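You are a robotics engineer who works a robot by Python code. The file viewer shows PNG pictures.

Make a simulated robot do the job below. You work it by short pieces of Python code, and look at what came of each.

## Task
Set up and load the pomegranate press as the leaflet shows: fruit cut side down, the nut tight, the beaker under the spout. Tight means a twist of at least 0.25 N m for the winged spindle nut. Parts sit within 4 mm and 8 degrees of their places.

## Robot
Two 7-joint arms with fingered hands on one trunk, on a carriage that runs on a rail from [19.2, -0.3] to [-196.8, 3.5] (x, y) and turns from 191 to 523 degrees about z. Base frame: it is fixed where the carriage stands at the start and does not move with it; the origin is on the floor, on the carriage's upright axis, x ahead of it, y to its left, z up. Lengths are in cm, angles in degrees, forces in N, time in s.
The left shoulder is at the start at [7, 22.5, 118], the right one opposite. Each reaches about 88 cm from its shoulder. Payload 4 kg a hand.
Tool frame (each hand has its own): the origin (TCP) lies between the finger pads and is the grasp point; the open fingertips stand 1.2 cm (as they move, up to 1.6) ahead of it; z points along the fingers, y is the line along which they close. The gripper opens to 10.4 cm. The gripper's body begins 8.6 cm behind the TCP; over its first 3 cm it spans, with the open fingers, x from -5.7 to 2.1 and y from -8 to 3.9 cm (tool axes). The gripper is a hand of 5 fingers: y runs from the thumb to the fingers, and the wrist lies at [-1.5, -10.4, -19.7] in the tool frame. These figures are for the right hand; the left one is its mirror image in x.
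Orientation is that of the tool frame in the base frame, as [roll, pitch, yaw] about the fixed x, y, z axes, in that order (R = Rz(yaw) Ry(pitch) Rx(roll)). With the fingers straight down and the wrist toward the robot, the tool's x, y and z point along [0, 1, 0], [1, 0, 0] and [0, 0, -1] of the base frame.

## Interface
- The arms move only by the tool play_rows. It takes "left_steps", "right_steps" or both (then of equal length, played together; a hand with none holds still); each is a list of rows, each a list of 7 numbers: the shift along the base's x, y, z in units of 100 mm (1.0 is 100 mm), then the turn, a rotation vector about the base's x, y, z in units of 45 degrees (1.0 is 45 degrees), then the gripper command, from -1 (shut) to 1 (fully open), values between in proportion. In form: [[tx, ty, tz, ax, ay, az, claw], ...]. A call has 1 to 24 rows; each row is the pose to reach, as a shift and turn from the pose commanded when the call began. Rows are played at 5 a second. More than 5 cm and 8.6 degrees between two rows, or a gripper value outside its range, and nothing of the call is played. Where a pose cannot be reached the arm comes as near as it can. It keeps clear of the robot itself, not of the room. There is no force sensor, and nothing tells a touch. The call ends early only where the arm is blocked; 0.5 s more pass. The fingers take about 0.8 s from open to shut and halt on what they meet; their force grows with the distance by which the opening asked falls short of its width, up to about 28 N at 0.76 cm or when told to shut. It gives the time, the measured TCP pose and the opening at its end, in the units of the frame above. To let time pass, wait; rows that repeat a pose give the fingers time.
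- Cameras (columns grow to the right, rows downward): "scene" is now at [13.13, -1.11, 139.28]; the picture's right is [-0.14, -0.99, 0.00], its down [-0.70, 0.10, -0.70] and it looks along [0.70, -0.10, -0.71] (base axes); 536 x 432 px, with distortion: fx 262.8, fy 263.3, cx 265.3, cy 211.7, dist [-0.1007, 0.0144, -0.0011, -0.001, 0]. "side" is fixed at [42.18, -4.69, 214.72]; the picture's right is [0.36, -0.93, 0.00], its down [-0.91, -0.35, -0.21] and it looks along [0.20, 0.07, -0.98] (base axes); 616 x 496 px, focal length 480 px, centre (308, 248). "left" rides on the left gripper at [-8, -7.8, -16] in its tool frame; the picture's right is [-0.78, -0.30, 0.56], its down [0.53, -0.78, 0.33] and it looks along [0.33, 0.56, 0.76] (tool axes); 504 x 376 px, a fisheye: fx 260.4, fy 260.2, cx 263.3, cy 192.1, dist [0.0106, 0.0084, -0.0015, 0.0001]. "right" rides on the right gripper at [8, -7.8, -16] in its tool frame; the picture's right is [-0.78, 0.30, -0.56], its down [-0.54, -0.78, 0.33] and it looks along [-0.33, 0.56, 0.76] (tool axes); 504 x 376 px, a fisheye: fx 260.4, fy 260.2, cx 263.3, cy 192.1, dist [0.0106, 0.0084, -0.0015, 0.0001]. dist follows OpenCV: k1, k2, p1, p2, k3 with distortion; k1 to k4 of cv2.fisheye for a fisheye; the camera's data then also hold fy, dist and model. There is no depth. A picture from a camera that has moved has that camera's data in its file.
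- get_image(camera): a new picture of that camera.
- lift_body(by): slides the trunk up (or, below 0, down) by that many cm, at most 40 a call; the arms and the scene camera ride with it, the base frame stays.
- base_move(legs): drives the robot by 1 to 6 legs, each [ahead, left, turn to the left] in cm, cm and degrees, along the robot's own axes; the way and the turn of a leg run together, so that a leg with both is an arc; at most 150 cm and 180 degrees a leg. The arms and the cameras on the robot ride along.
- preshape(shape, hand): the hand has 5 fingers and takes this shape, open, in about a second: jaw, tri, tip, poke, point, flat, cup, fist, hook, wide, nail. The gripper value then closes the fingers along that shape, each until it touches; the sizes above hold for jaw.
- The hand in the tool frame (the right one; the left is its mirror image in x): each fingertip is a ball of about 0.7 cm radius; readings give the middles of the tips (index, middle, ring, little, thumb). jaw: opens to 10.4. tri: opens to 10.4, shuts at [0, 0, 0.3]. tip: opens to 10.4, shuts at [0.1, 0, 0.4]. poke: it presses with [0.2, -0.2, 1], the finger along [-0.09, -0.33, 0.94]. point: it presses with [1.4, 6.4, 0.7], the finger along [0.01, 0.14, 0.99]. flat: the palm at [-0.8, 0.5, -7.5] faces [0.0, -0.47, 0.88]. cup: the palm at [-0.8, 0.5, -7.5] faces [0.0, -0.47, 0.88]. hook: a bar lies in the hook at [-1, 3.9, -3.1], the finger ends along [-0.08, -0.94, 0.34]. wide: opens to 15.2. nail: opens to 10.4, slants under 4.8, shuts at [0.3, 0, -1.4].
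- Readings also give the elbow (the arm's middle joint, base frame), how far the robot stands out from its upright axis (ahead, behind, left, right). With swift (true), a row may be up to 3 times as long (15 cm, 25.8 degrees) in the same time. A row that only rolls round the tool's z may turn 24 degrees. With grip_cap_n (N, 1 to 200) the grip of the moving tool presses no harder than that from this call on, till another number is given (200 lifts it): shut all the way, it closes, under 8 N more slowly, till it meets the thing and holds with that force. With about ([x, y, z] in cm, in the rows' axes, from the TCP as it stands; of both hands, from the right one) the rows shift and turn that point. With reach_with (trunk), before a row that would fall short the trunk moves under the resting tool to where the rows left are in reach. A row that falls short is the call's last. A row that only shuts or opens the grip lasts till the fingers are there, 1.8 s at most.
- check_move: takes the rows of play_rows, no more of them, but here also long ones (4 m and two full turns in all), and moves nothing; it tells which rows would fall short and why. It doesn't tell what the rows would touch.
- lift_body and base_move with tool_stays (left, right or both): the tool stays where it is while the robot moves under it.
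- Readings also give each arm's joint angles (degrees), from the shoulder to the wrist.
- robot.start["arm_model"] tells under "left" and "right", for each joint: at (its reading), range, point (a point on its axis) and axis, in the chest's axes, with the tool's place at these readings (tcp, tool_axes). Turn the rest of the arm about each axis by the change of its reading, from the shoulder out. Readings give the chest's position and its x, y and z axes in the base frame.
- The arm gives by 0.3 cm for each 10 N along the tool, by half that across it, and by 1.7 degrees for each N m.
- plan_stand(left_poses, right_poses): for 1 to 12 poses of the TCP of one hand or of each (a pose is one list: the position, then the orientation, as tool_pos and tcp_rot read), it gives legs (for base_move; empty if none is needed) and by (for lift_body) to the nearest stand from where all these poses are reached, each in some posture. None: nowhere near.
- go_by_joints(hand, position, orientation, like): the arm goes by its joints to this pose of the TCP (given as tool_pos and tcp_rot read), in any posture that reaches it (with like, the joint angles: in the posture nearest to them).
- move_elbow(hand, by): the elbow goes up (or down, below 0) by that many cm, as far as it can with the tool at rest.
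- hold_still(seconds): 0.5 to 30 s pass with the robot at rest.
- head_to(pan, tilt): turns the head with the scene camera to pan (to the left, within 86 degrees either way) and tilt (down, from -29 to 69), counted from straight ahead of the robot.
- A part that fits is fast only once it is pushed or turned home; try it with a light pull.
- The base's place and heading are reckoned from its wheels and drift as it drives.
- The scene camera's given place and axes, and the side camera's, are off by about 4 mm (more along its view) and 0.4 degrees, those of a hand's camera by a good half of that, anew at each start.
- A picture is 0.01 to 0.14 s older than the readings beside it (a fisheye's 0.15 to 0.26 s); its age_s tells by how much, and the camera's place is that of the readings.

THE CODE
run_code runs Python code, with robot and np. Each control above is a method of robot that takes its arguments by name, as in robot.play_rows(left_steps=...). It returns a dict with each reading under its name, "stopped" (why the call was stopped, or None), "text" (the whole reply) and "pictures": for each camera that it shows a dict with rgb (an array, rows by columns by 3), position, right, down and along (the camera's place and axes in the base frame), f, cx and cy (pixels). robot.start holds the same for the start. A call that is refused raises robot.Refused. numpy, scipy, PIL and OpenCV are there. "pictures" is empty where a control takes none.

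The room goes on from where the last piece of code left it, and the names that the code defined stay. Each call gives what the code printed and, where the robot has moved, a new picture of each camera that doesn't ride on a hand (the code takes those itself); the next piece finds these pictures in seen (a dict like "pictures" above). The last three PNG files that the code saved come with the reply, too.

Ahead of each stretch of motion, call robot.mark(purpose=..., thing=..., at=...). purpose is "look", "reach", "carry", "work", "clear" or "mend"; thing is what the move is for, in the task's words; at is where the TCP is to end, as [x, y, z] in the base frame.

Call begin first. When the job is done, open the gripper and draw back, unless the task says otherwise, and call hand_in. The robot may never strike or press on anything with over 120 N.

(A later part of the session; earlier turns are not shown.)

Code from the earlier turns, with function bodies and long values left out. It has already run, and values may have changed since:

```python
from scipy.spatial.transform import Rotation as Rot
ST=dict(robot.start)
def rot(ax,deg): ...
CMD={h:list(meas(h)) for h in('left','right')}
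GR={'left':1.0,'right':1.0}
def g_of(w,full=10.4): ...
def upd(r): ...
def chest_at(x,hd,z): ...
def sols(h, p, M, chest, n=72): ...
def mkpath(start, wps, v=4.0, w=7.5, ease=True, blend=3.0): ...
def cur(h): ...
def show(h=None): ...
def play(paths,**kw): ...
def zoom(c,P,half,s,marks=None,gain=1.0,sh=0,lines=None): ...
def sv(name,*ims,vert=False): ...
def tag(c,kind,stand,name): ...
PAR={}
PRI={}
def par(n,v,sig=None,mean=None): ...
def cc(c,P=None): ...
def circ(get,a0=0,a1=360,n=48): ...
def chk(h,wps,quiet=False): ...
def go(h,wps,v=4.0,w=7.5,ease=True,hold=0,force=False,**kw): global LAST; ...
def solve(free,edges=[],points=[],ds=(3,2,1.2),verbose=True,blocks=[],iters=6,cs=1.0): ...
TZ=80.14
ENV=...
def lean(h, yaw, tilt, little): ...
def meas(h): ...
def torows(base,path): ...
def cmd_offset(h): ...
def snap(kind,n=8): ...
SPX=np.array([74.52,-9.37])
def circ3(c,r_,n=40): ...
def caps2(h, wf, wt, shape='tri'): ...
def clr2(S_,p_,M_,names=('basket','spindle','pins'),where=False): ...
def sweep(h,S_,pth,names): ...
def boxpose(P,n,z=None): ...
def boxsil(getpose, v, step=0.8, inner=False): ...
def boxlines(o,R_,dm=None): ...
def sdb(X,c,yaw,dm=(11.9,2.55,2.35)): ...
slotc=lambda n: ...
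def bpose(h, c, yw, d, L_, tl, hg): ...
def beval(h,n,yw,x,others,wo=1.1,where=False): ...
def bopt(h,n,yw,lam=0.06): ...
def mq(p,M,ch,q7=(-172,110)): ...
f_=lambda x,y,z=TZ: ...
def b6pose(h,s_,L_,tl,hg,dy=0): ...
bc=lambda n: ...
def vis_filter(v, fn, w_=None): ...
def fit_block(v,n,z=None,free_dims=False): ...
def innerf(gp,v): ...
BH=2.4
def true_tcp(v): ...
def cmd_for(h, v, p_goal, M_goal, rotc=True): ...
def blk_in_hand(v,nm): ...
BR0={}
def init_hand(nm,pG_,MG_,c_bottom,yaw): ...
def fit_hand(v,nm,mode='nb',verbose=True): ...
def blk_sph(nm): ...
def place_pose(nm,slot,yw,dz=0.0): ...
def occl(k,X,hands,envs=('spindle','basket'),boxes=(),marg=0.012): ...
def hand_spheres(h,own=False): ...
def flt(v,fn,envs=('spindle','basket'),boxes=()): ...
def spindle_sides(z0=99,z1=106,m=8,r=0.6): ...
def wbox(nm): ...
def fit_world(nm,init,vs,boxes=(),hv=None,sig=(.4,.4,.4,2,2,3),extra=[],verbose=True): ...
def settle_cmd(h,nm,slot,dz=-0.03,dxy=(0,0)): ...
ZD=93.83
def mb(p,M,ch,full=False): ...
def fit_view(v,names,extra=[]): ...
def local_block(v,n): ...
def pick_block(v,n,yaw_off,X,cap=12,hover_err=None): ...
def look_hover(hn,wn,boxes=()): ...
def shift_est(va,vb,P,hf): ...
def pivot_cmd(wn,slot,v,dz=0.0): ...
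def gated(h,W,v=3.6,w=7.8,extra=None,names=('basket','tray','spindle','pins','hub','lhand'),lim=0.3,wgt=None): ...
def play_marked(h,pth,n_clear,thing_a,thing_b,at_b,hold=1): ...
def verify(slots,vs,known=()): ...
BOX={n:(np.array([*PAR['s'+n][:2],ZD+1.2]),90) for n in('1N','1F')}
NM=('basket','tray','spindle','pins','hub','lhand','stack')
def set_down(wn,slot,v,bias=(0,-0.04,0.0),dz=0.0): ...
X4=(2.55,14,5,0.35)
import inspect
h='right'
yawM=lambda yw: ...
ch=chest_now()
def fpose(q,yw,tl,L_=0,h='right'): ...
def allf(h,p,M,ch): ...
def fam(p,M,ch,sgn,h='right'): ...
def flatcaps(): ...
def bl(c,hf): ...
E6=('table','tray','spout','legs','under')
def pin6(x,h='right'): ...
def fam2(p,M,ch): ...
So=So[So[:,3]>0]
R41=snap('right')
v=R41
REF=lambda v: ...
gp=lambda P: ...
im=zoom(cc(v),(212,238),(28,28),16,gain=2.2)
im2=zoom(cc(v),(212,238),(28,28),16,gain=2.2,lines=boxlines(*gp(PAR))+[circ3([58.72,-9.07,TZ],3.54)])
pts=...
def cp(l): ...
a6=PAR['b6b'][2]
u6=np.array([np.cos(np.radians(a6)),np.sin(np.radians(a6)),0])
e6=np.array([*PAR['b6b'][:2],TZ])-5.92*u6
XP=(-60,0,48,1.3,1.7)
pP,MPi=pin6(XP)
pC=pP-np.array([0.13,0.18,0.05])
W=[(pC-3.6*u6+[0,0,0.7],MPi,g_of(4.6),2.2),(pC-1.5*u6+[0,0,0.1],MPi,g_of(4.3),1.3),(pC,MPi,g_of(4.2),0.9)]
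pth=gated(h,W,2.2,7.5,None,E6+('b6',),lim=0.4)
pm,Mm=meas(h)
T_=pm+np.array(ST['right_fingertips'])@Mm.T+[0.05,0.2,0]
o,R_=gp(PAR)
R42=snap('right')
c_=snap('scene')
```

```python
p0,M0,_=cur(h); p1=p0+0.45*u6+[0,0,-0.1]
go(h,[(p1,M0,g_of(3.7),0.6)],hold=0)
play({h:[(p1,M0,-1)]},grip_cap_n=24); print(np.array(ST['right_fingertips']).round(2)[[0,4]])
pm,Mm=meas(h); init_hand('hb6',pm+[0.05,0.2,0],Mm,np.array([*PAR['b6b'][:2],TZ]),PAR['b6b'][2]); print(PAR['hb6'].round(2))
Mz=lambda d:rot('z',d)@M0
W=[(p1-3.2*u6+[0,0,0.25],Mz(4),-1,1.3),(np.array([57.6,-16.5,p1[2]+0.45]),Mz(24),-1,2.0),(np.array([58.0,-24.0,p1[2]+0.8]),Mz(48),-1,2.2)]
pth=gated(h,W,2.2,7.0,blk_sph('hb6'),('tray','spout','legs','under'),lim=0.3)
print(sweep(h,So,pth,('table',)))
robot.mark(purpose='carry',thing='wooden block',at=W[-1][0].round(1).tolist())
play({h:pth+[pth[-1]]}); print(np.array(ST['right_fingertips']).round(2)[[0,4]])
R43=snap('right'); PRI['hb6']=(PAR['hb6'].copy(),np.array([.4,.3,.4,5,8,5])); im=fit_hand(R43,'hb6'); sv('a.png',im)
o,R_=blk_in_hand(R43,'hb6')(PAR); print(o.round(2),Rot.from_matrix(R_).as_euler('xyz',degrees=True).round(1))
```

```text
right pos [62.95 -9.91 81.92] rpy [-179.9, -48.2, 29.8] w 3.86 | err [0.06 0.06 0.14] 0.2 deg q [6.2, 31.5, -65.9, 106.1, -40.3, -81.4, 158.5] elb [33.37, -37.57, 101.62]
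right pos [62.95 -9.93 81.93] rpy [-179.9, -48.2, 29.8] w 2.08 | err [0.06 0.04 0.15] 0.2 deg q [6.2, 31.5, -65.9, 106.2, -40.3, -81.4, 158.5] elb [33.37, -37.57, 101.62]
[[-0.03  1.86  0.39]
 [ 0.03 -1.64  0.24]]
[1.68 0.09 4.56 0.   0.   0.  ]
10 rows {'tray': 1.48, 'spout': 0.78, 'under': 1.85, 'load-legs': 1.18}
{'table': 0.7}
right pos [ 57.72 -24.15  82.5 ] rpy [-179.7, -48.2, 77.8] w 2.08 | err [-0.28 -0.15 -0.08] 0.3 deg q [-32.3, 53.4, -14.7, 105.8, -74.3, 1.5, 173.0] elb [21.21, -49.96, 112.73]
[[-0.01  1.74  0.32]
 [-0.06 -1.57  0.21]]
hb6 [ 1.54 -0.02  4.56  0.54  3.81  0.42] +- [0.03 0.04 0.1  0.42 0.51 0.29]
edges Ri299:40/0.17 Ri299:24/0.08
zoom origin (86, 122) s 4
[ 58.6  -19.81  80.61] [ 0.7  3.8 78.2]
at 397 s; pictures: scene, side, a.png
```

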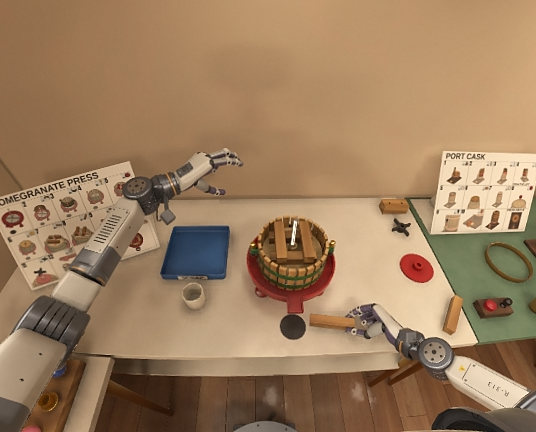

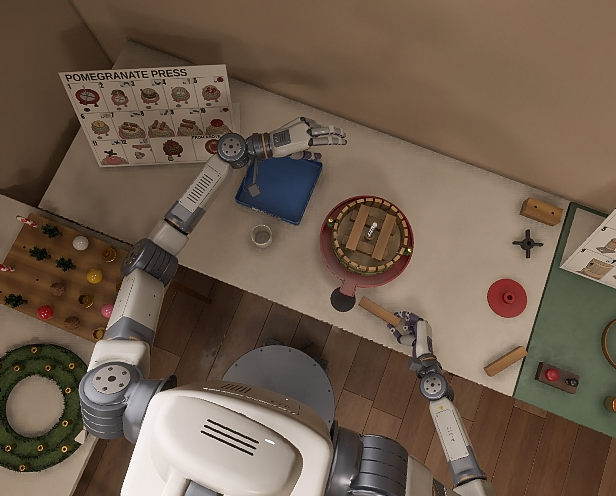

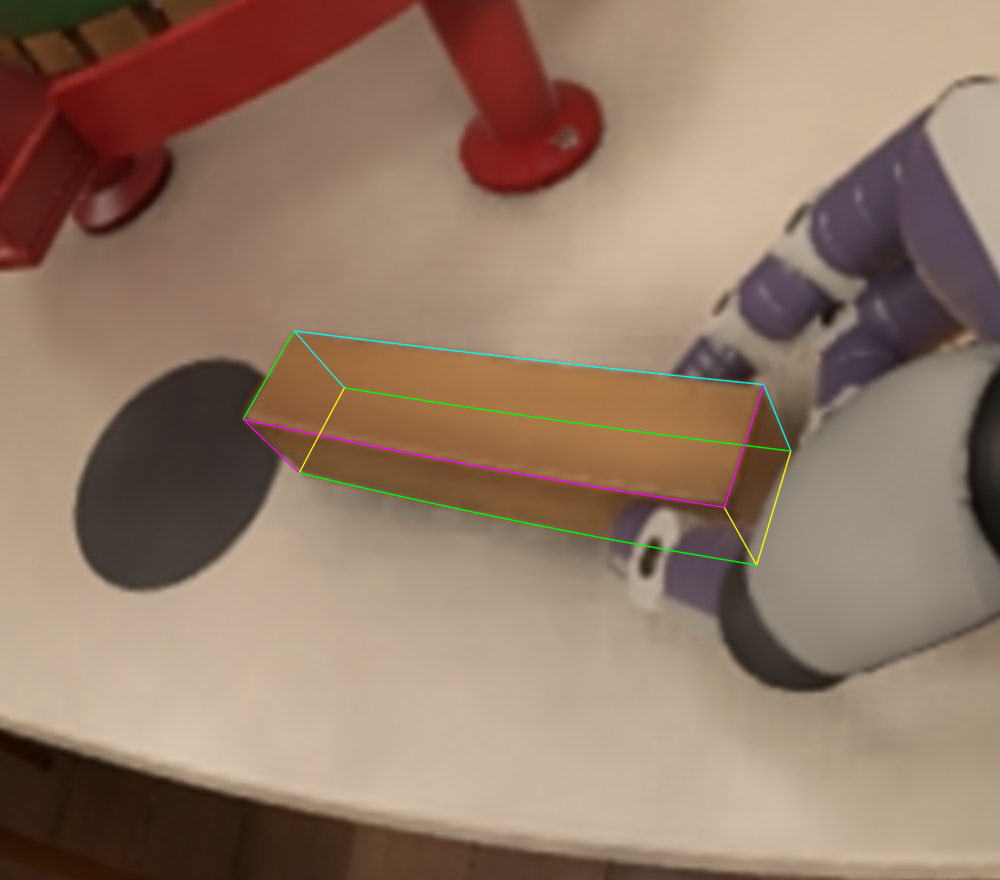

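```python
def lst(p,M):
    s=[y for y in sols('right',p,M,ch,24) if y[1][2]<0 and y[1][0]<140 and y[2][1]<-25 and y[2][2]>103 and y[0]>8]
    for y in s: print('     ',int(y[0]),y[1].round().astype(int),y[2].round())
p0,M0,_=cur(h)
print('lift'); lst(p0+[0,-1,8],M0)
P_=dict(PAR); PAR['hb6t']=PAR['hb6'].copy(); PAR['hb6t'][3:]=0; BR0['hb6t']=BR0['hb6']
for sl in('3N','3F'):
    pS,MS=place_pose('hb6t',sl,0); print(sl,pS.round(1)); lst(pS,MS)
print('regrasp'); lst(*bpose(h,np.array([58.6,-19.8,TZ+1.2]),-12,*X4))
```

```text
lift
      24 [-28  82 -30 120 111  20   8] [ 30. -56. 125.]
      21 [-44  70  -6 120 135   8 -22] [ 24. -55. 121.]
      14 [-44  70  -6 120 -45  -8 158] [ 24. -55. 121.]
3N [ 71.  -13.8 100.5]
      9 [  95   67 -131  116  -20  -12  163] [ 46. -51. 131.]
      17 [  62   71  -92  116 -147   14  -79] [ 42. -52. 125.]
      28 [ 62  71 -92 116  33 -14 101] [ 42. -52. 125.]
      28 [  28   67  -52  116 -125   23 -109] [ 39. -52. 119.]
      28 [ 28  67 -52 116  55 -23  71] [ 39. -52. 119.]
      28 [  11   58  -28  116 -120   34 -124] [ 36. -50. 113.]
      28 [ 11  58 -28 116  60 -34  56] [ 36. -50. 113.]
      28 [   4   46  -14  116 -120   45 -134] [ 34. -46. 107.]
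      28 [  4  46 -14 116  60 -45  46] [ 34. -46. 107.]
3F [ 78.1 -13.8 100.5]
      10 [  91   60 -124  102  -15   -4  162] [ 49. -49. 130.]
      42 [  68   64  -95  102 -114   11 -108] [ 46. -50. 125.]
      42 [ 68  64 -95 102  66 -11  72] [ 46. -50. 125.]
      42 [  44   61  -63  102 -109   22 -123] [ 44. -50. 119.]
      42 [ 44  61 -63 102  71 -22  57] [ 44. -50. 119.]
      40 [  28   54  -39  102 -110   34 -132] [ 41. -48. 113.]
      42 [ 28  54 -39 102  70 -34  48] [ 41. -48. 113.]
      33 [  19   45  -23  102 -114   45 -139] [ 40. -44. 108.]
      42 [ 19  45 -23 102  66 -45  41] [ 40. -44. 108.]
      26 [  15   34  -10  102 -119   56 -146] [ 39. -40. 104.]
      42 [ 15  34 -10 102  61 -56  34] [ 39. -40. 104.]
regrasp
      22 [  54   64 -120  121  -19  -61  135] [ 43. -51. 120.]
      22 [ 23  67 -84 121 -18 -57 120] [ 37. -52. 117.]
      22 [ -4  62 -51 121 -16 -53 104] [ 31. -51. 113.]
      22 [-19  52 -31 121 -12 -49  87] [ 25. -49. 110.]
      22 [-27  40 -17 121  -7 -47  69] [ 20. -45. 107.]
      22 [-30  28  -7 121  -1 -46  51] [ 16. -39. 104.]
at 397 s; pictures: none, as the robot has not moved
```

```python
p0,M0,_=cur(h); pm,Mm=meas(h); dzz=81.93-pm[2]; print(dzz)
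PAR['b6']=np.array([58.68,-19.65,78.2]); ENV['b6']=lambda X:sdb(X,bc('b6'),PAR['b6'][2])
p1=p0+[0,0,dzz+0.03]
robot.mark(purpose='carry',thing='wooden block',at=p1.round(1).tolist())
go(h,[(p1,M0,-1,0.5)],hold=0); play({h:[(p1,M0,g_of(4.4))]*2})
pB,MB=bpose(h,bc('b6'),PAR['b6'][2]-90,*X4); print(pB.round(2))
W=[(pB+[0,-0.3,3.2],MB,g_of(9),1.2)]
pth=gated(h,W,2.2,6.0,None,E6+('b6',),lim=0.2)
print(clr2(caps2(h,9.7,9.7,'tri'),W[0][0],MB,E6+('b6',)))
print(robot.check_move(right_steps=[[float(x) for x in q] for q in torows(CMD[h],pth)])['text'][:300])
```

```text
-0.5699999999999932
right pos [ 58.11 -24.11  82.2 ] rpy [179.9, -47.8, 78.0] w 2.08 | err [ 0.11 -0.11  0.16] 0.2 deg q [-30.8, 54.4, -17.0, 105.4, -64.7, -0.1, 163.9] elb [21.63, -50.08, 112.48]
right pos [ 57.91 -24.25  82.12] rpy [-179.9, -47.8, 77.9] w 4.51 | err [-0.09 -0.25  0.08] 0.2 deg q [-30.8, 54.3, -16.9, 105.3, -64.8, 0.0, 164.0] elb [21.63, -50.08, 112.48]
[ 58.11 -22.23  82.04]
7 rows {'table': 1.13, 'b6': 0.78}
{'table': 3.67, 'tray': 4.41, 'spout': 10.81, 'legs': 5.63, 'under': 5.26, 'b6': 4.02}
every row is in reach
right fingertips at the last pose, as now bent (base frame): [[61.1, -22.9, 85.1], [57.0, -24.1, 89.6], [56.3, -25.8, 90.0], [55.9, -27.0, 90.3], [55.3, -21.7, 84.7]]
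at 400 s; pictures: scene, side
```

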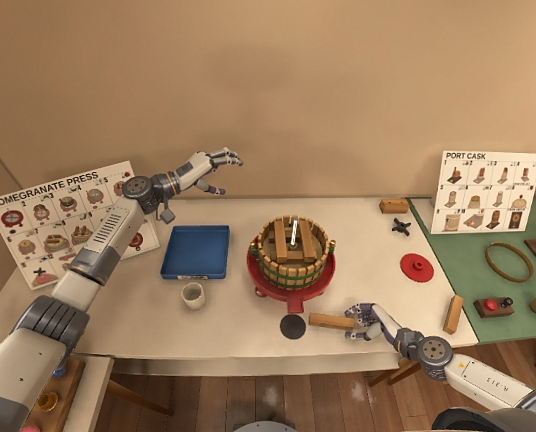

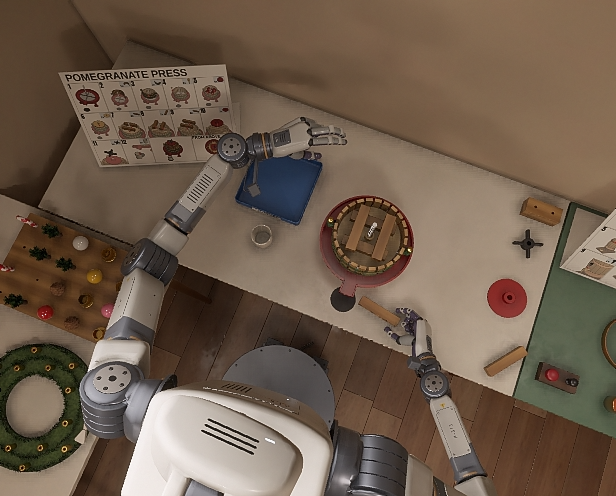

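```python
for sl,oth in(('3N',['2L','2R','3F']),('3F',['2L','2R','3N'])):
    for X in[X4,(2.3,14,5,0.35),(2.55,14,0,0.35),(2.55,20,0,0.35),(2.55,20,5,0.35),(2.8,18,0,0.35)]: print(sl,X,beval(h,sl,0,X,oth,where=True))
robot.mark(purpose='reach',thing='wooden block',at=pB.round(1).tolist())
play({h:pth})
r_=upd(robot.preshape(shape='tri',hand='right')); GR[h]=1.0; show(h); print(np.array(ST['right_fingertips']).round(2))
R44=snap('right'); nm=local_block(R44,'b6'); sv('a.png',zoom(cc(R44),(220,230),(125,110),4,gain=1.2,lines=boxlines(*boxpose(PAR,nm))))
```

```text
3N (2.55, 14, 5, 0.35) (0.7700837238548597, '2R', [0.0, -2.4, 0.2], 0)
3N (2.3, 14, 5, 0.35) (0.5657679527507817, 'spindle', [0.8, 3.0, -1.0], 0)
3N (2.55, 14, 0, 0.35) (0.6657682846547964, '2R', [-1.0, 1.8, 0.4], 0)
3N (2.55, 20, 0, 0.35) (0.5712870114248937, '2R', [-1.0, 1.8, 0.4], 0)
3N (2.55, 20, 5, 0.35) (0.7294752800619982, '2R', [-1.0, 1.8, 0.4], 0)
3N (2.8, 18, 0, 0.35) (0.6024127250179071, '2R', [-1.0, 1.8, 0.4], 0)
3F (2.55, 14, 5, 0.35) (0.7695379255138874, '2R', [0.0, -2.4, 0.2], 0)
3F (2.3, 14, 5, 0.35) (0.7695379255138874, '2R', [0.0, -2.4, 0.2], 0)
3F (2.55, 14, 0, 0.35) (0.6657682846547964, '2R', [-1.0, 1.8, 0.4], 0)
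3F (2.55, 20, 0, 0.35) (0.5712870114248937, '2R', [-1.0, 1.8, 0.4], 0)
3F (2.55, 20, 5, 0.35) (0.7294752800619982, '2R', [-1.0, 1.8, 0.4], 0)
3F (2.8, 18, 0, 0.35) (0.6024127250179071, '2R', [-1.0, 1.8, 0.4], 0)
right pos [ 58.21 -22.42  85.33] rpy [175.1, -13.9, 79.3] w 8.85 | err [0.1  0.11 0.09] 0.3 deg q [4.5, 67.4, -59.3, 126.8, -12.7, -56.1, 107.2] elb [32.9, -52.36, 116.54]
right pos [ 58.22 -22.46  85.3 ] rpy [175.1, -14.0, 79.2] w 10.05 | err [0.11 0.07 0.06] 0.3 deg q [4.5, 67.4, -59.3, 126.7, -12.7, -55.9, 107.4] elb [32.9, -52.36, 116.54]
[[ 0.9   5.75  0.27]
 [-0.96  5.22  0.33]
 [-2.47 -0.67 -5.62]
 [-3.56 -0.83 -6.21]
 [ 0.02 -5.87  0.21]]
b6a [ 59.05 -19.49  78.53] +- [0.01 0.02 0.17]
edges Ri300:52/0.25
zoom origin (95, 120) s 4
at 402 s; pictures: scene, side, a.png
```

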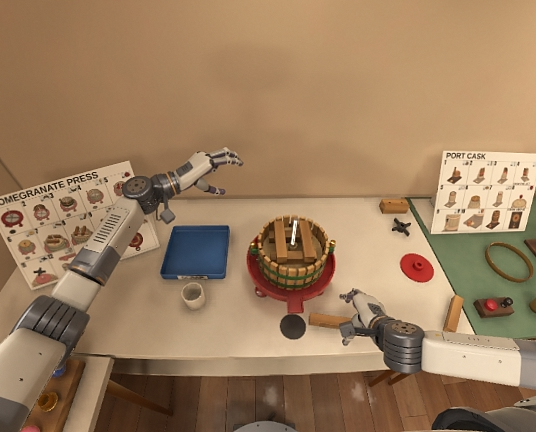

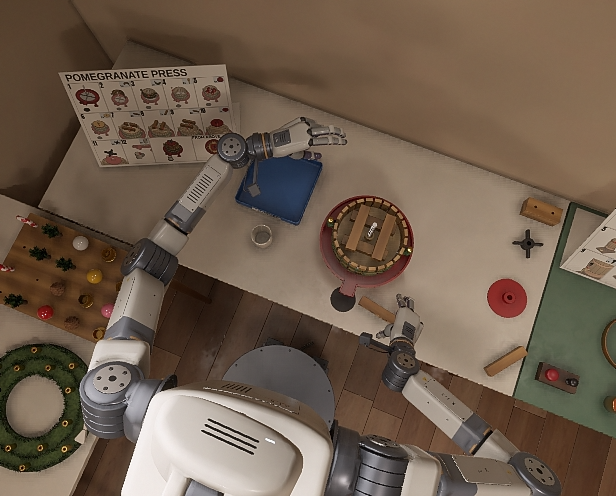

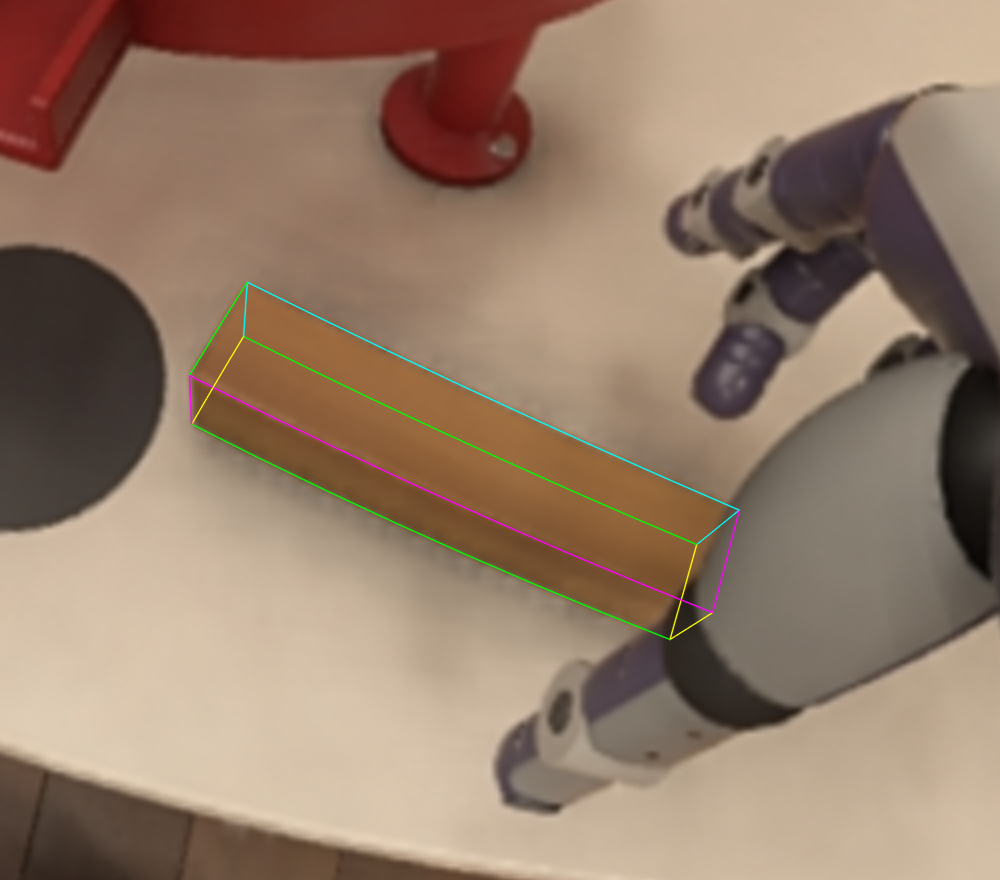

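```python
robot.mark(purpose='reach',thing='wooden block',at=bpose(h,bc('b6a'),PAR['b6a'][2]-90,*X4)[0].round(1).tolist())
R45,im=pick_block(R44,'b6',-90,X4); sv('a.png',im); print(PAR['hb6'].round(2))
PAR['hb6'][3:5]=0
pS,MS=place_pose('hb6','3N',0); off=np.array([-0.1,-0.2,0]); print(pS.round(2))
p0,M0,_=cur(h); yawM=lambda yw:rot('z',yw)@MS
W=[(p0+[0.1,-1.0,3],M0,-1,2.2),(np.array([62.0,-28.0,93.]),yawM(-9),-1),(np.array([67.5,-24,102.5]),yawM(-3),-1),(pS+off+[-0.3,-1.0,3.4],MS,-1,2.8),(pS+off+[0,0,1.1],MS,-1,1.4)]
try: pth=gated(h,W,3.3,7.5,blk_sph('hb6'),NM+('spout',))
except AssertionError as e: print(e)
for w_ in W[1:4]: print(w_[0]); lst(w_[0],w_[1])
```

```text
b6a [ 59.05 -19.49  78.53] +- [0.01 0.02 0.17]
edges Ri300:52/0.25
shift [ 0.32  0.42 -3.24]
right pos [ 58.33 -22.24  82.09] rpy [175.0, -13.9, 79.8] w 3.83 | err [-0.11 -0.13  0.09] 0.2 deg q [3.6, 63.4, -59.8, 120.9, -15.7, -53.2, 107.5] elb [32.76, -51.28, 114.65]
right pos [ 58.33 -22.24  82.08] rpy [175.0, -13.9, 79.8] w 2.2 | err [-0.11 -0.13  0.08] 0.2 deg q [3.6, 63.3, -59.8, 120.9, -15.7, -53.2, 107.5] elb [32.76, -51.28, 114.65]
[[ 0.8   1.7   0.5 ]
 [-0.83  1.65  0.4 ]
 [ 0.03 -1.92  0.3 ]]
expected [2.28 0.01 2.57 0.   0.   0.  ]
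hb6 [ 2.13 -0.16  2.52 -0.37 -0.03  0.8 ] +- [0.02 0.02 0.05 0.32 0.47 0.31]
edges Ri301:38/0.18 Ri301:16/0.30
zoom origin (98, 118) s 4
[ 2.13 -0.16  2.52 -0.37 -0.03  0.8 ]
[ 70.93 -12.05 100.57]
15 rows {'spindle': 1.23, 'stack': 1.93, 'load-basket': 0.77, 'load-tray': 1.5, 'load-spindle': 1.78, 'load-stack': 1.1}
[ 62. -28.  93.]
      13 [ 15  84 -58 131   4 -46 104] [ 33. -55. 126.]
      13 [-24  73 -13 131  12 -48  85] [ 28. -55. 120.]
      13 [-28  59  -2 131  18 -51  67] [ 24. -52. 115.]
[ 67.5 -24.  102.5]
      11 [  74   82  -96  132 -148   50  -94] [ 37. -55. 129.]
      11 [ 74  82 -96 132  32 -50  86] [ 37. -55. 129.]
      11 [  13   75  -29  132 -144   58 -108] [ 35. -54. 122.]
      11 [ 13  75 -29 132  36 -58  72] [ 35. -54. 122.]
      11 [   1   62  -11  132 -143   66 -121] [ 33. -52. 115.]
      11 [  1  62 -11 132  37 -66  59] [ 33. -52. 115.]
      11 [  -2   49   -2  132 -144   74 -133] [ 31. -47. 109.]
      11 [ -2  49  -2 132  36 -74  47] [ 31. -47. 109.]
[ 70.53 -13.25 103.97]
      15 [  99   58 -119  129 -147   56  -76] [ 50. -48. 133.]
      15 [  99   58 -119  129   33  -56  104] [ 50. -48. 133.]
      15 [  74   62  -90  129 -146   64  -89] [ 48. -49. 126.]
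      15 [ 74  62 -90 129  34 -64  91] [ 48. -49. 126.]
      15 [  48   58  -61  129 -147   71 -102] [ 45. -48. 119.]
      15 [ 48  58 -61 129  33 -71  78] [ 45. -48. 119.]
      14 [  31   50  -39  129 -150   79 -114] [ 43. -46. 112.]
      15 [ 31  50 -39 129  30 -79  66] [ 43. -46. 112.]
      10 [  21   39  -25  129 -154   85 -126] [ 41. -41. 106.]
      15 [ 21  39 -25 129  26 -85  54] [ 41. -41. 106.]
at 405 s; pictures: scene, side, a.png
```

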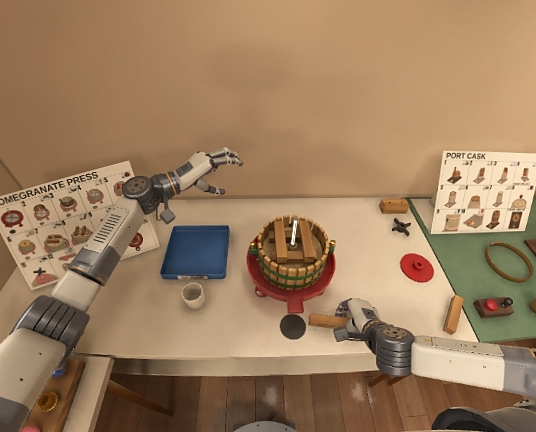

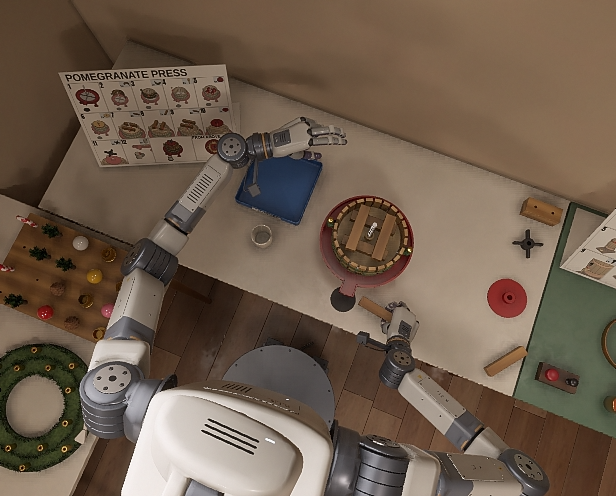

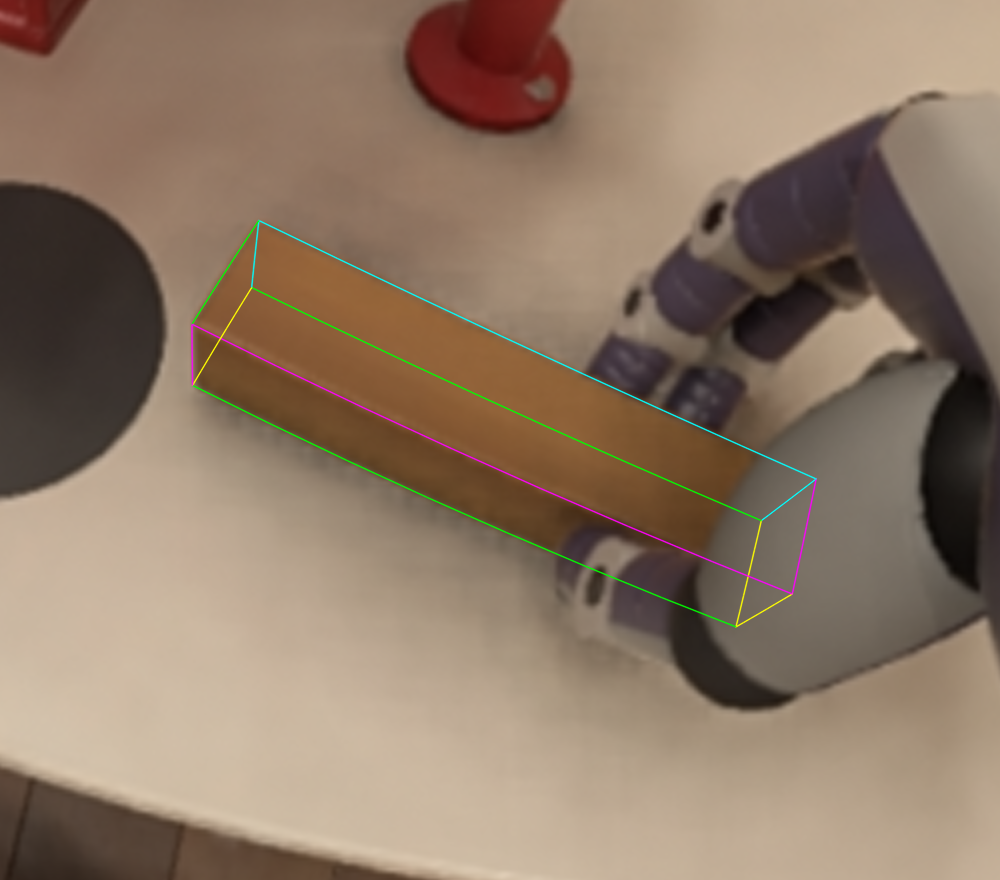

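```python
W=[(p0+[0.1,-1.0,3],M0,-1,2.2),(np.array([62.0,-29.0,93.]),yawM(-9),-1),(np.array([66.5,-26,103.0]),yawM(-3),-1),(pS+off+[-0.3,-1.2,3.4],MS,-1,2.8),(pS+off+[0,0,1.1],MS,-1,1.4)]
pth=gated(h,W,3.2,7.5,blk_sph('hb6'),NM+('spout',),lim=0.9)
robot.mark(purpose='carry',thing='wooden block',at=(pS+off).round(1).tolist())
play({h:pth+[pth[-1]]})
R46=look_hover('hb6','w6')
```

```text
16 rows {'spindle': 1.23, 'stack': 1.93, 'load-basket': 1.97, 'load-tray': 1.68, 'load-spindle': 1.78, 'load-stack': 1.1}
right pos [ 70.86 -12.12 101.6 ] rpy [175.0, -14.0, 90.2] w 2.17 | err [ 0.03  0.13 -0.07] 0.3 deg q [36.9, 52.1, -51.3, 126.4, 27.5, -73.4, 73.1] elb [44.45, -46.44, 114.17]
[[ 0.78  1.68  0.36]
 [-0.88  1.68  0.25]
 [ 0.03 -1.92  0.3 ]]
hb6 [ 2.13 -0.37  2.59  2.47  0.52  1.31] +- [0.05 0.05 0.13 0.65 1.66 0.88]
edges Ri302:8/0.56 Ri302:16/0.08
zoom origin (95, 119) s 4
w6 [70.71 -9.57 99.93 -0.68  1.96 89.42] +- [0.04 0.04 0.1  0.39 0.91 0.51]
edges Ri302:36/0.18 Ri302:16/0.07 Ri302:15/0.71 Ri302:25/0.16 Si304:38/0.33 Si304:16/0.20 Sc303:41/0.19 Sc303:25/0.17
rel [-3.81 -0.2   6.1 ] [-0.7  2.  89.4]
true-read [-0.16 -0.02  0.36]
zoom origin (80, 110) s 4
zoom origin (331, 209) s 8
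zoom origin (260, 211) s 8
at 409 s; pictures: scene, side, a.png, b.png
```

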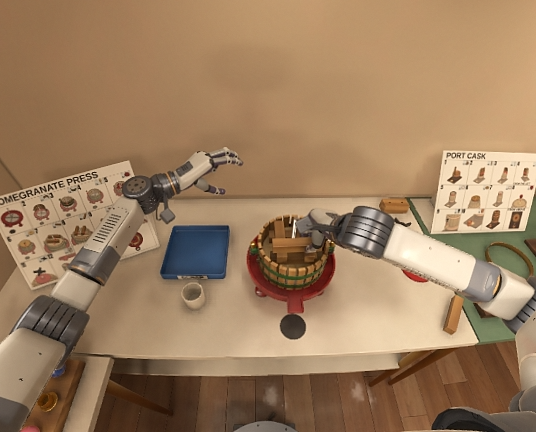

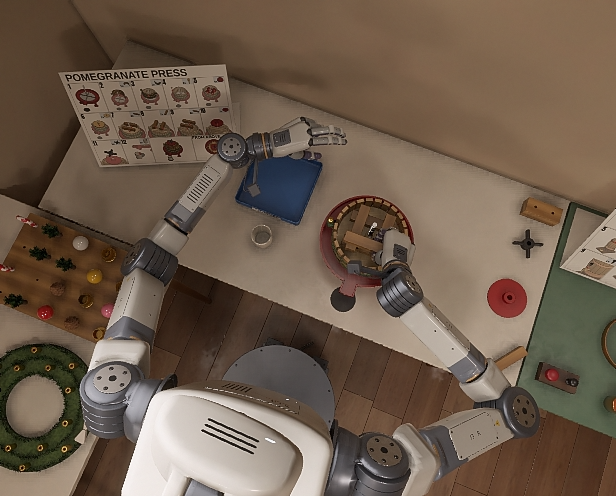

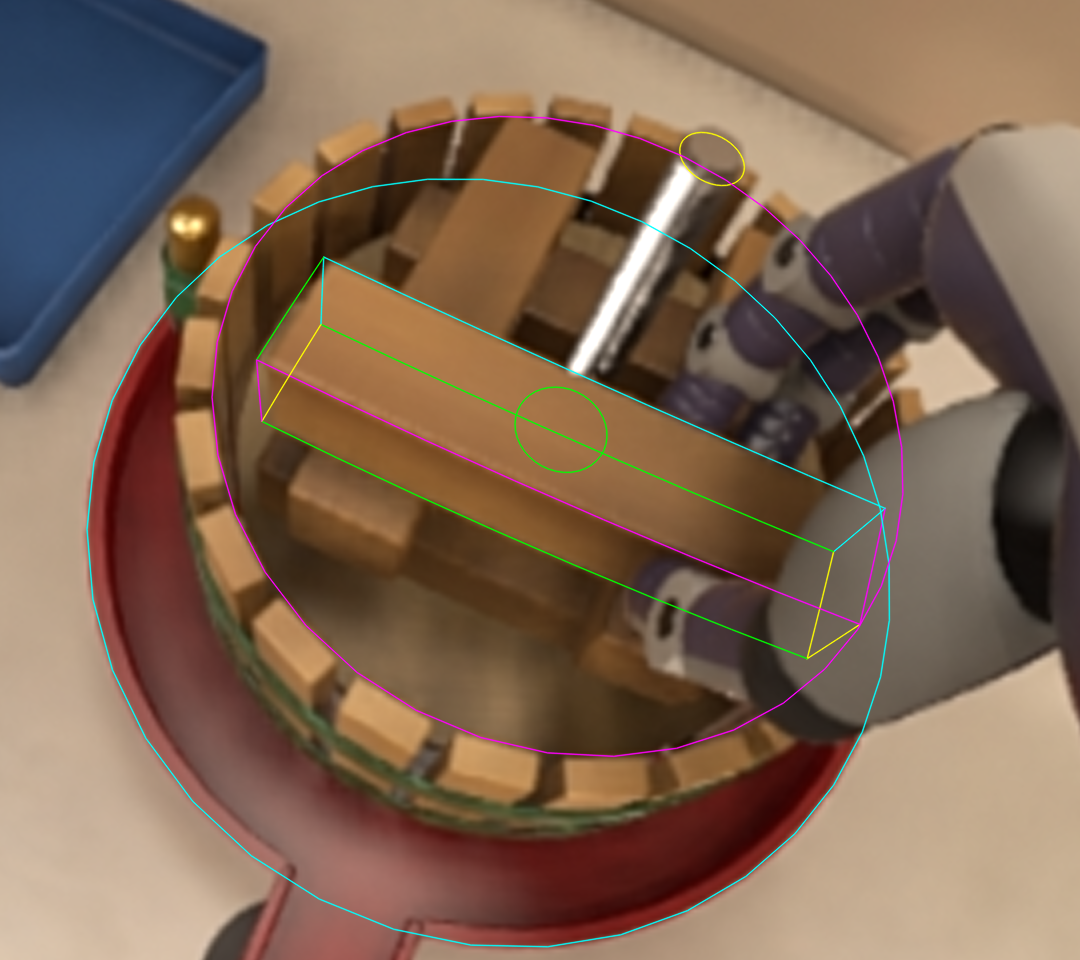

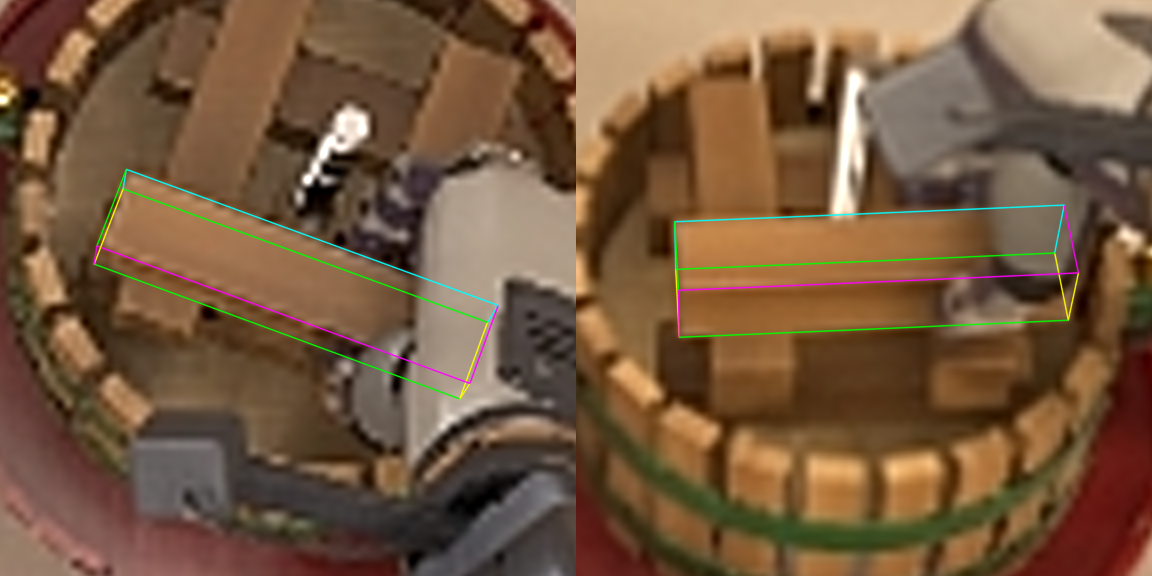

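```python
print(pivot_cmd('w6','3N',R46,0.5))
p1,M1=set_down('w6','3N',R46,bias=(0.0,0.0,0),dz=0.5)
print(np.array(ST['right_fingertips']).round(2)[[0,1,4]])
BOX['3N']=(slotc('3N'),90)
R47=snap('right'); s_=snap('side'); c_=snap('scene')
fit_world('s3N',[*slotc('3N')[:2],ZD+2*BH+0.3,0,0,90],[R47,s_,c_],sig=(.4,.4,.2,.5,.5,3))
o,R_=wbox('s3N')(PAR)
sv('a.png',zoom(cc(R47),(215,230),(135,120),4,gain=1.3,lines=boxlines(o,R_)+boxlines(*wbox('s2L')(PAR))+[circ3([*SPX,106.33],0.6)]))
```

```text
(array([ 0.29,  0.14, -0.89]), np.float64(-0.5823010861016359))
right pos [ 71.08 -12.01 101.01] rpy [174.7, -14.0, 91.2] w 2.18 | err [-0.04  0.1   0.23] 0.3 deg q [36.4, 51.8, -51.6, 125.2, 27.2, -71.7, 72.2] elb [44.33, -45.99, 113.92]
right pos [ 71.23 -12.13 100.66] rpy [174.8, -13.9, 91.0] w 3.11 | err [ 0.11 -0.02 -0.12] 0.2 deg q [36.2, 51.7, -51.8, 125.0, 26.9, -71.6, 72.2] elb [44.7, -46.53, 113.74]
[[ 0.9   2.19  0.49]
 [-0.97  2.25  0.38]
 [ 0.09 -2.25  0.32]]
s3N [70.91 -9.48 99.33  0.26  0.16 90.41] +- [0.03 0.03 0.09 0.31 0.43 0.31]
edges Ri305:43/0.18 Ri305:17/0.15 Ri305:10/0.19 Ri305:25/0.17 Si306:39/0.19 Si306:16/0.13 Sc307:35/0.16 Sc307:24/0.15
rel [-3.61 -0.11  5.5 ] [ 0.3  0.2 90.4]
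zoom origin (80, 110) s 4
at 411 s; pictures: scene, side, a.png
```

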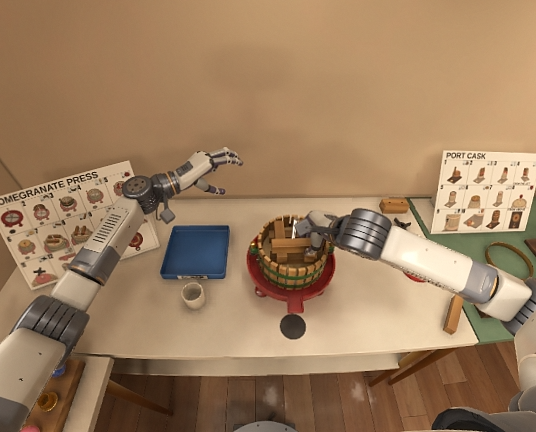

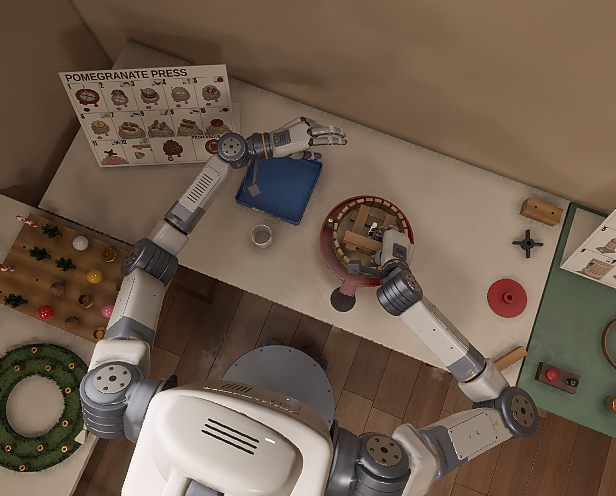

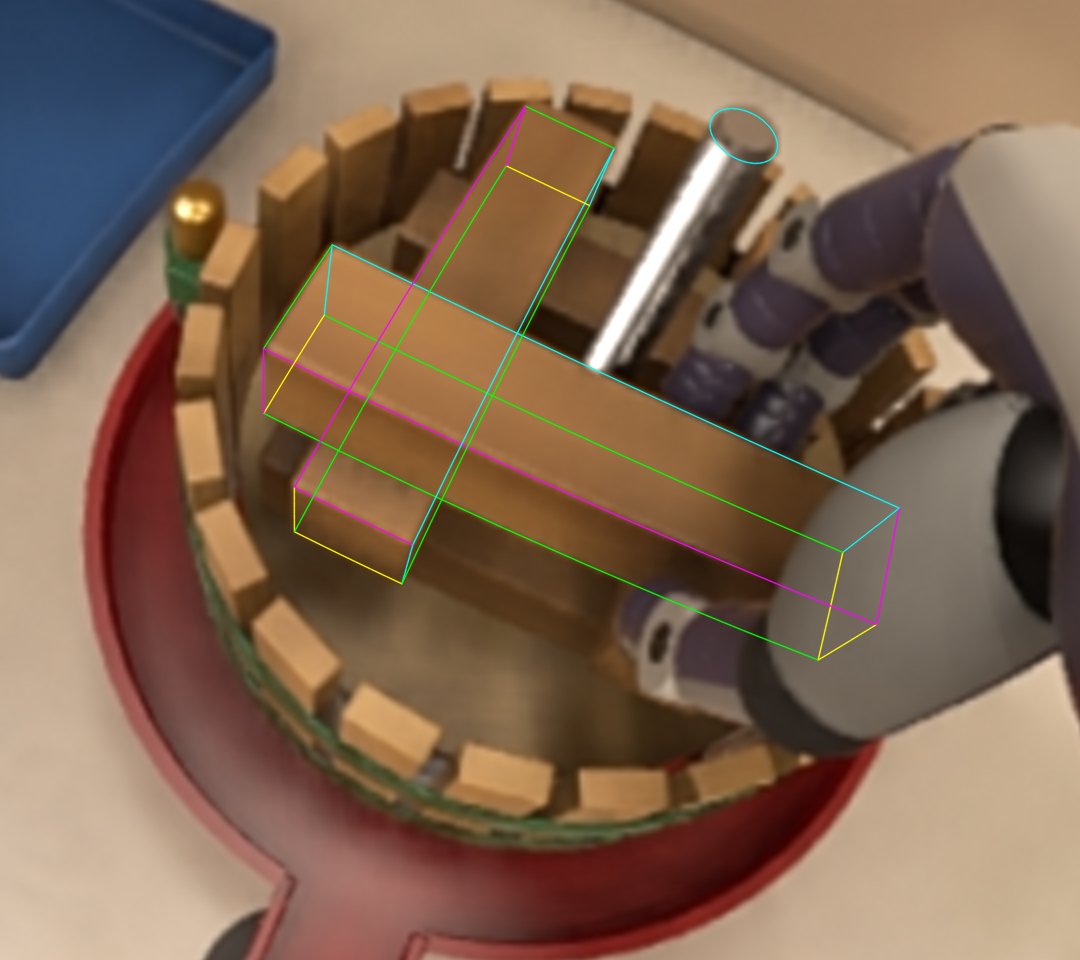

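```python
BOX['3N']=(slotc('3N')+[0,0,0.45],90); BOX['2L']=(slotc('2L')+[0,0,0.35],0); BOX['2R']=(slotc('2R')+[0,0,0.35],0)
ch0=ch; ch=chest_at(18.4,5.7,124)
for yw in(50.3,-129.7):
    p,M=bpose(h,bc('b5'),yw,*X4); print('b5',yw,p.round(1)); lst(p,M)
pS,MS=bpose(h,slotc('3F')+[0,0,0.4],0,*X4)
for p,yw in[([66,-50,90],35),([74,-38,99],20),([78,-22,104],5),(pS,0)]:
    print(p,yw); lst(np.array(p,float),rot('z',yw)@MS)
ch=ch0
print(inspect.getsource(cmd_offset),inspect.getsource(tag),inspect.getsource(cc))
```

```text
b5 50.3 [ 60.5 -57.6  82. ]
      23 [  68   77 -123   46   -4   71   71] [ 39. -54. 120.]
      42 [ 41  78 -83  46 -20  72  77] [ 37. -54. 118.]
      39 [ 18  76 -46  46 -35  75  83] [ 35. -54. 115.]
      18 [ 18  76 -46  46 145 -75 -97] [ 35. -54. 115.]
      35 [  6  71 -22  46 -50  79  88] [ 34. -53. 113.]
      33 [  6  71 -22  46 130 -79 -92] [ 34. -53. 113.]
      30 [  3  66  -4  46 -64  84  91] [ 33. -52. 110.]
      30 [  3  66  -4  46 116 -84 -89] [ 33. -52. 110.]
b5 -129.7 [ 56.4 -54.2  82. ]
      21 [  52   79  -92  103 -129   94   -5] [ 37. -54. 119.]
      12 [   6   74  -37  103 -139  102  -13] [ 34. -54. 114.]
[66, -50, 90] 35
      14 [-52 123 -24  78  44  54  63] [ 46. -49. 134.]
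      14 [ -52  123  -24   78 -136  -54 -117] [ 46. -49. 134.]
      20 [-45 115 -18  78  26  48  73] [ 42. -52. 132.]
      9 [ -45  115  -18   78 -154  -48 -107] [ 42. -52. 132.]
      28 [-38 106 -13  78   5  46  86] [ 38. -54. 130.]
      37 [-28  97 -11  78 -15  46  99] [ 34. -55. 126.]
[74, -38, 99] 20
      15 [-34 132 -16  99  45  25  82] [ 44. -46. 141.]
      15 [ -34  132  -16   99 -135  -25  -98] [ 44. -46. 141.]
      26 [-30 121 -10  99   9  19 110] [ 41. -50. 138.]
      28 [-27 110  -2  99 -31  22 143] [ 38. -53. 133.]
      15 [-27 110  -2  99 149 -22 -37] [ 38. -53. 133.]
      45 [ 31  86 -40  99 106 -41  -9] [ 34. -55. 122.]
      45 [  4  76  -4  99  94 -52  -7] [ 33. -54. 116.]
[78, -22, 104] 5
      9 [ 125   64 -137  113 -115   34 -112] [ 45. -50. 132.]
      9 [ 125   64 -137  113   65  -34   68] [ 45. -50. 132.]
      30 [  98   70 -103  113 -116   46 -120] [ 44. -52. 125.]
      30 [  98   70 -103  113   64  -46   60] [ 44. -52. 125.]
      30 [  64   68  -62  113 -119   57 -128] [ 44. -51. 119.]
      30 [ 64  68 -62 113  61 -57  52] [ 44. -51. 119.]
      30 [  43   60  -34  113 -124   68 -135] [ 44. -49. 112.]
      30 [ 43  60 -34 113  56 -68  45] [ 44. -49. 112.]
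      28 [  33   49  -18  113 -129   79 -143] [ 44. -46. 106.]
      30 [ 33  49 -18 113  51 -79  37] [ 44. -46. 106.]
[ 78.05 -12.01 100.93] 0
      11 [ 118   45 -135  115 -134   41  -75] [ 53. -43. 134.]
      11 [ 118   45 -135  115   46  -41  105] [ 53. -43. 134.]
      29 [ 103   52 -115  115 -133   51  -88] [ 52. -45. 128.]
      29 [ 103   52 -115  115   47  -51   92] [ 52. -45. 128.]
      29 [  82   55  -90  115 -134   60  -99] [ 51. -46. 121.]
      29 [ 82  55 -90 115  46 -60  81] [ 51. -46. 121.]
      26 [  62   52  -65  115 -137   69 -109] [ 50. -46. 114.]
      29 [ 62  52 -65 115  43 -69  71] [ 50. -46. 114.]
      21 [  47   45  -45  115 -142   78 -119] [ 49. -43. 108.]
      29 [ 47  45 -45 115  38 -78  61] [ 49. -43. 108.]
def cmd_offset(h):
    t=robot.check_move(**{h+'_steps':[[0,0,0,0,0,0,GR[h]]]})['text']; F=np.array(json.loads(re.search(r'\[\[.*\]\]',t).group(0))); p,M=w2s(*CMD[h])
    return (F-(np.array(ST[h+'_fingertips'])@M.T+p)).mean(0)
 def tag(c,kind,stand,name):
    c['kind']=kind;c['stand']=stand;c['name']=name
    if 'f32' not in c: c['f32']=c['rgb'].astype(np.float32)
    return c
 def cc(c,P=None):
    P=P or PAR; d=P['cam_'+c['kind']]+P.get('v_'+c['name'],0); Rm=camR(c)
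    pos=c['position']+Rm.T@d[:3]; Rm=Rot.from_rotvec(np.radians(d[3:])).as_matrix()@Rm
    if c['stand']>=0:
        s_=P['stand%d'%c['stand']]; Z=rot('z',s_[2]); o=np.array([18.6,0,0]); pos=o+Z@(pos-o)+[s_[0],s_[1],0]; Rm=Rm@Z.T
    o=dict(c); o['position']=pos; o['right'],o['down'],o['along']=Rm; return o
at 411 s; pictures: none, as the robot has not moved
```

```python
p0,M0,g0=cur(h); pB,MB=bpose(h,bc('b5'),PAR['b5'][2]+90,*X4)
W=[(p0+[0.05,-0.1,3.4],M0,g0,2.0),(np.array([71.8,-19.5,104.0]),lean(h,2,5,14),g0),(np.array([72,-30,95.]),lean(h,12,5,14),g0),(np.array([67,-45,87.5]),lean(h,33,5,14),g_of(5.3)),(pB+[0,0,3.6],MB,g_of(5.3),3.0)]
pth=gated(h,W,4.0,7.5,None,NM+('table',))
print(robot.check_move(right_steps=[[float(x) for x in q] for q in torows(CMD[h],pth)])['text'][:200])
for w_ in W[2:]: print(w_[0]); lst(w_[0],w_[1])
```

```text
18 rows {'basket': 2.82, 'spindle': 0.83, 'pins': 2.99, 'stack': 0.25}
Traceback (most recent call last):
  File "code309", line 3, in <module>
    pth=gated(h,W,4.0,7.5,None,NM+('table',))
  File "code263", line 15, in gated
    print(len(pth),'rows',{k_:v_ for k_,v_ in worst.items() if v_<3}); assert min(worst.values())>lim,'too close'; assert chk(h,W,True),'out of reach'
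                                                                              ^^^^^^^^^^^^^^^^^^^^^^^
AssertionError: too close
at 411 s; pictures: none, as the robot has not moved
```

```python
pth=mkpath(cur(h),W,4.0,7.5); Sx=caps2(h,3.28,3.28,'tri')
for x in [cur(h)]+pth[:6]: print(x[0].round(1),clr2(Sx,x[0],x[1],('stack','spindle'),True))
```

```text
[ 71.1 -12.1 100.8] {'stack': (0.26, [0.0, -2.4, 0.2]), 'spindle': (0.82, [0.8, 2.5, -0.1])}
[ 71.1 -12.1 101.7] {'stack': (0.24, [0.0, -2.4, 0.2]), 'spindle': (0.84, [0.8, 2.5, -0.1])}
[ 71.2 -12.3 103.6] {'stack': (1.17, [0.0, -2.4, 0.2]), 'spindle': (0.98, [0.8, 2.5, -0.1])}
[ 71.4 -14.9 104.1] {'stack': (1.58, [0.0, -2.4, 0.2]), 'spindle': (3.38, [0.8, 2.3, 0.4])}
[ 71.7 -18.6 103.9] {'stack': (3.17, [0.8, 2.3, 0.4]), 'spindle': (7.02, [0.8, 2.3, 0.4])}
[ 71.8 -21.8 102.1] {'stack': (5.07, [0.8, 2.3, 0.4]), 'spindle': (10.05, [0.8, 2.3, 0.4])}
[ 71.9 -24.6  99.6] {'stack': (7.71, [0.8, 2.3, 0.4]), 'spindle': (12.82, [0.8, 2.3, 0.4])}
at 411 s; pictures: none, as the robot has not moved
```

```python
pth=gated(h,W,4.0,7.5,None,NM+('table',),lim=0.2)
assert chk(h,pth,True)
play_marked(h,pth,4,'wooden block','wooden block',pB)
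R48=snap('right'); nm=local_block(R48,'b5'); sv('a.png',zoom(cc(R48),(220,230),(125,110),4,gain=1.2,lines=boxlines(*boxpose(PAR,nm))))
s_=snap('side'); c_=snap('scene')
fit_world('s3N',[*PAR['s3N'][:3],0,0,90],[R47,s_,c_],sig=(.4,.4,.2,.5,.5,3)) if False else None
par('s3Nb',PAR['s3N'],[.4,.4,.15,.5,.5,3]); fit_world('s3Nb',[*PAR['s3N'][:2],99.25,0,0,90],[s_,c_],sig=(.4,.4,.1,.5,.5,3))
sv('b.png',*[zoom(cc(v),[*SPX,98],38,7.5,gain=1.25,lines=boxlines(*wbox('s3Nb')(PAR))) for v in(s_,c_)])
```

```text
18 rows {'basket': 2.82, 'spindle': 0.83, 'pins': 2.99, 'stack': 0.25}
right pos [ 71.74 -18.58 104.08] rpy [174.8, -13.8, 93.0] w 3.11 | err [0.03 0.06 0.18] 0.2 deg q [36.1, 64.5, -46.3, 125.8, 39.5, -62.9, 65.5] elb [41.09, -50.82, 119.28]
right pos [ 60.62 -57.59  85.59] rpy [174.6, -13.8, 141.6] w 5.23 | err [ 0.16  0.06 -0.05] 0.3 deg q [16.6, 68.7, -39.1, 38.5, 137.4, -77.6, -99.1] elb [36.21, -52.73, 118.62]
b5a [ 58.34 -55.98 -39.55] +- [0.02 0.01 0.2 ]
edges Ri308:46/0.13
zoom origin (95, 120) s 4
s3Nb [70.95 -9.45 99.26 -0.09  0.02 90.52] +- [0.03 0.04 0.09 0.43 0.43 0.32]
edges Si309:61/0.19 Si309:23/0.13 Sc310:61/0.14 Sc310:32/0.16
rel [-3.57 -0.08  5.43] [-0.1  0.  90.5]
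zoom origin (332, 195) s 7.5
zoom origin (255, 202) s 7.5
at 416 s; pictures: scene, side, a.png, b.png
```

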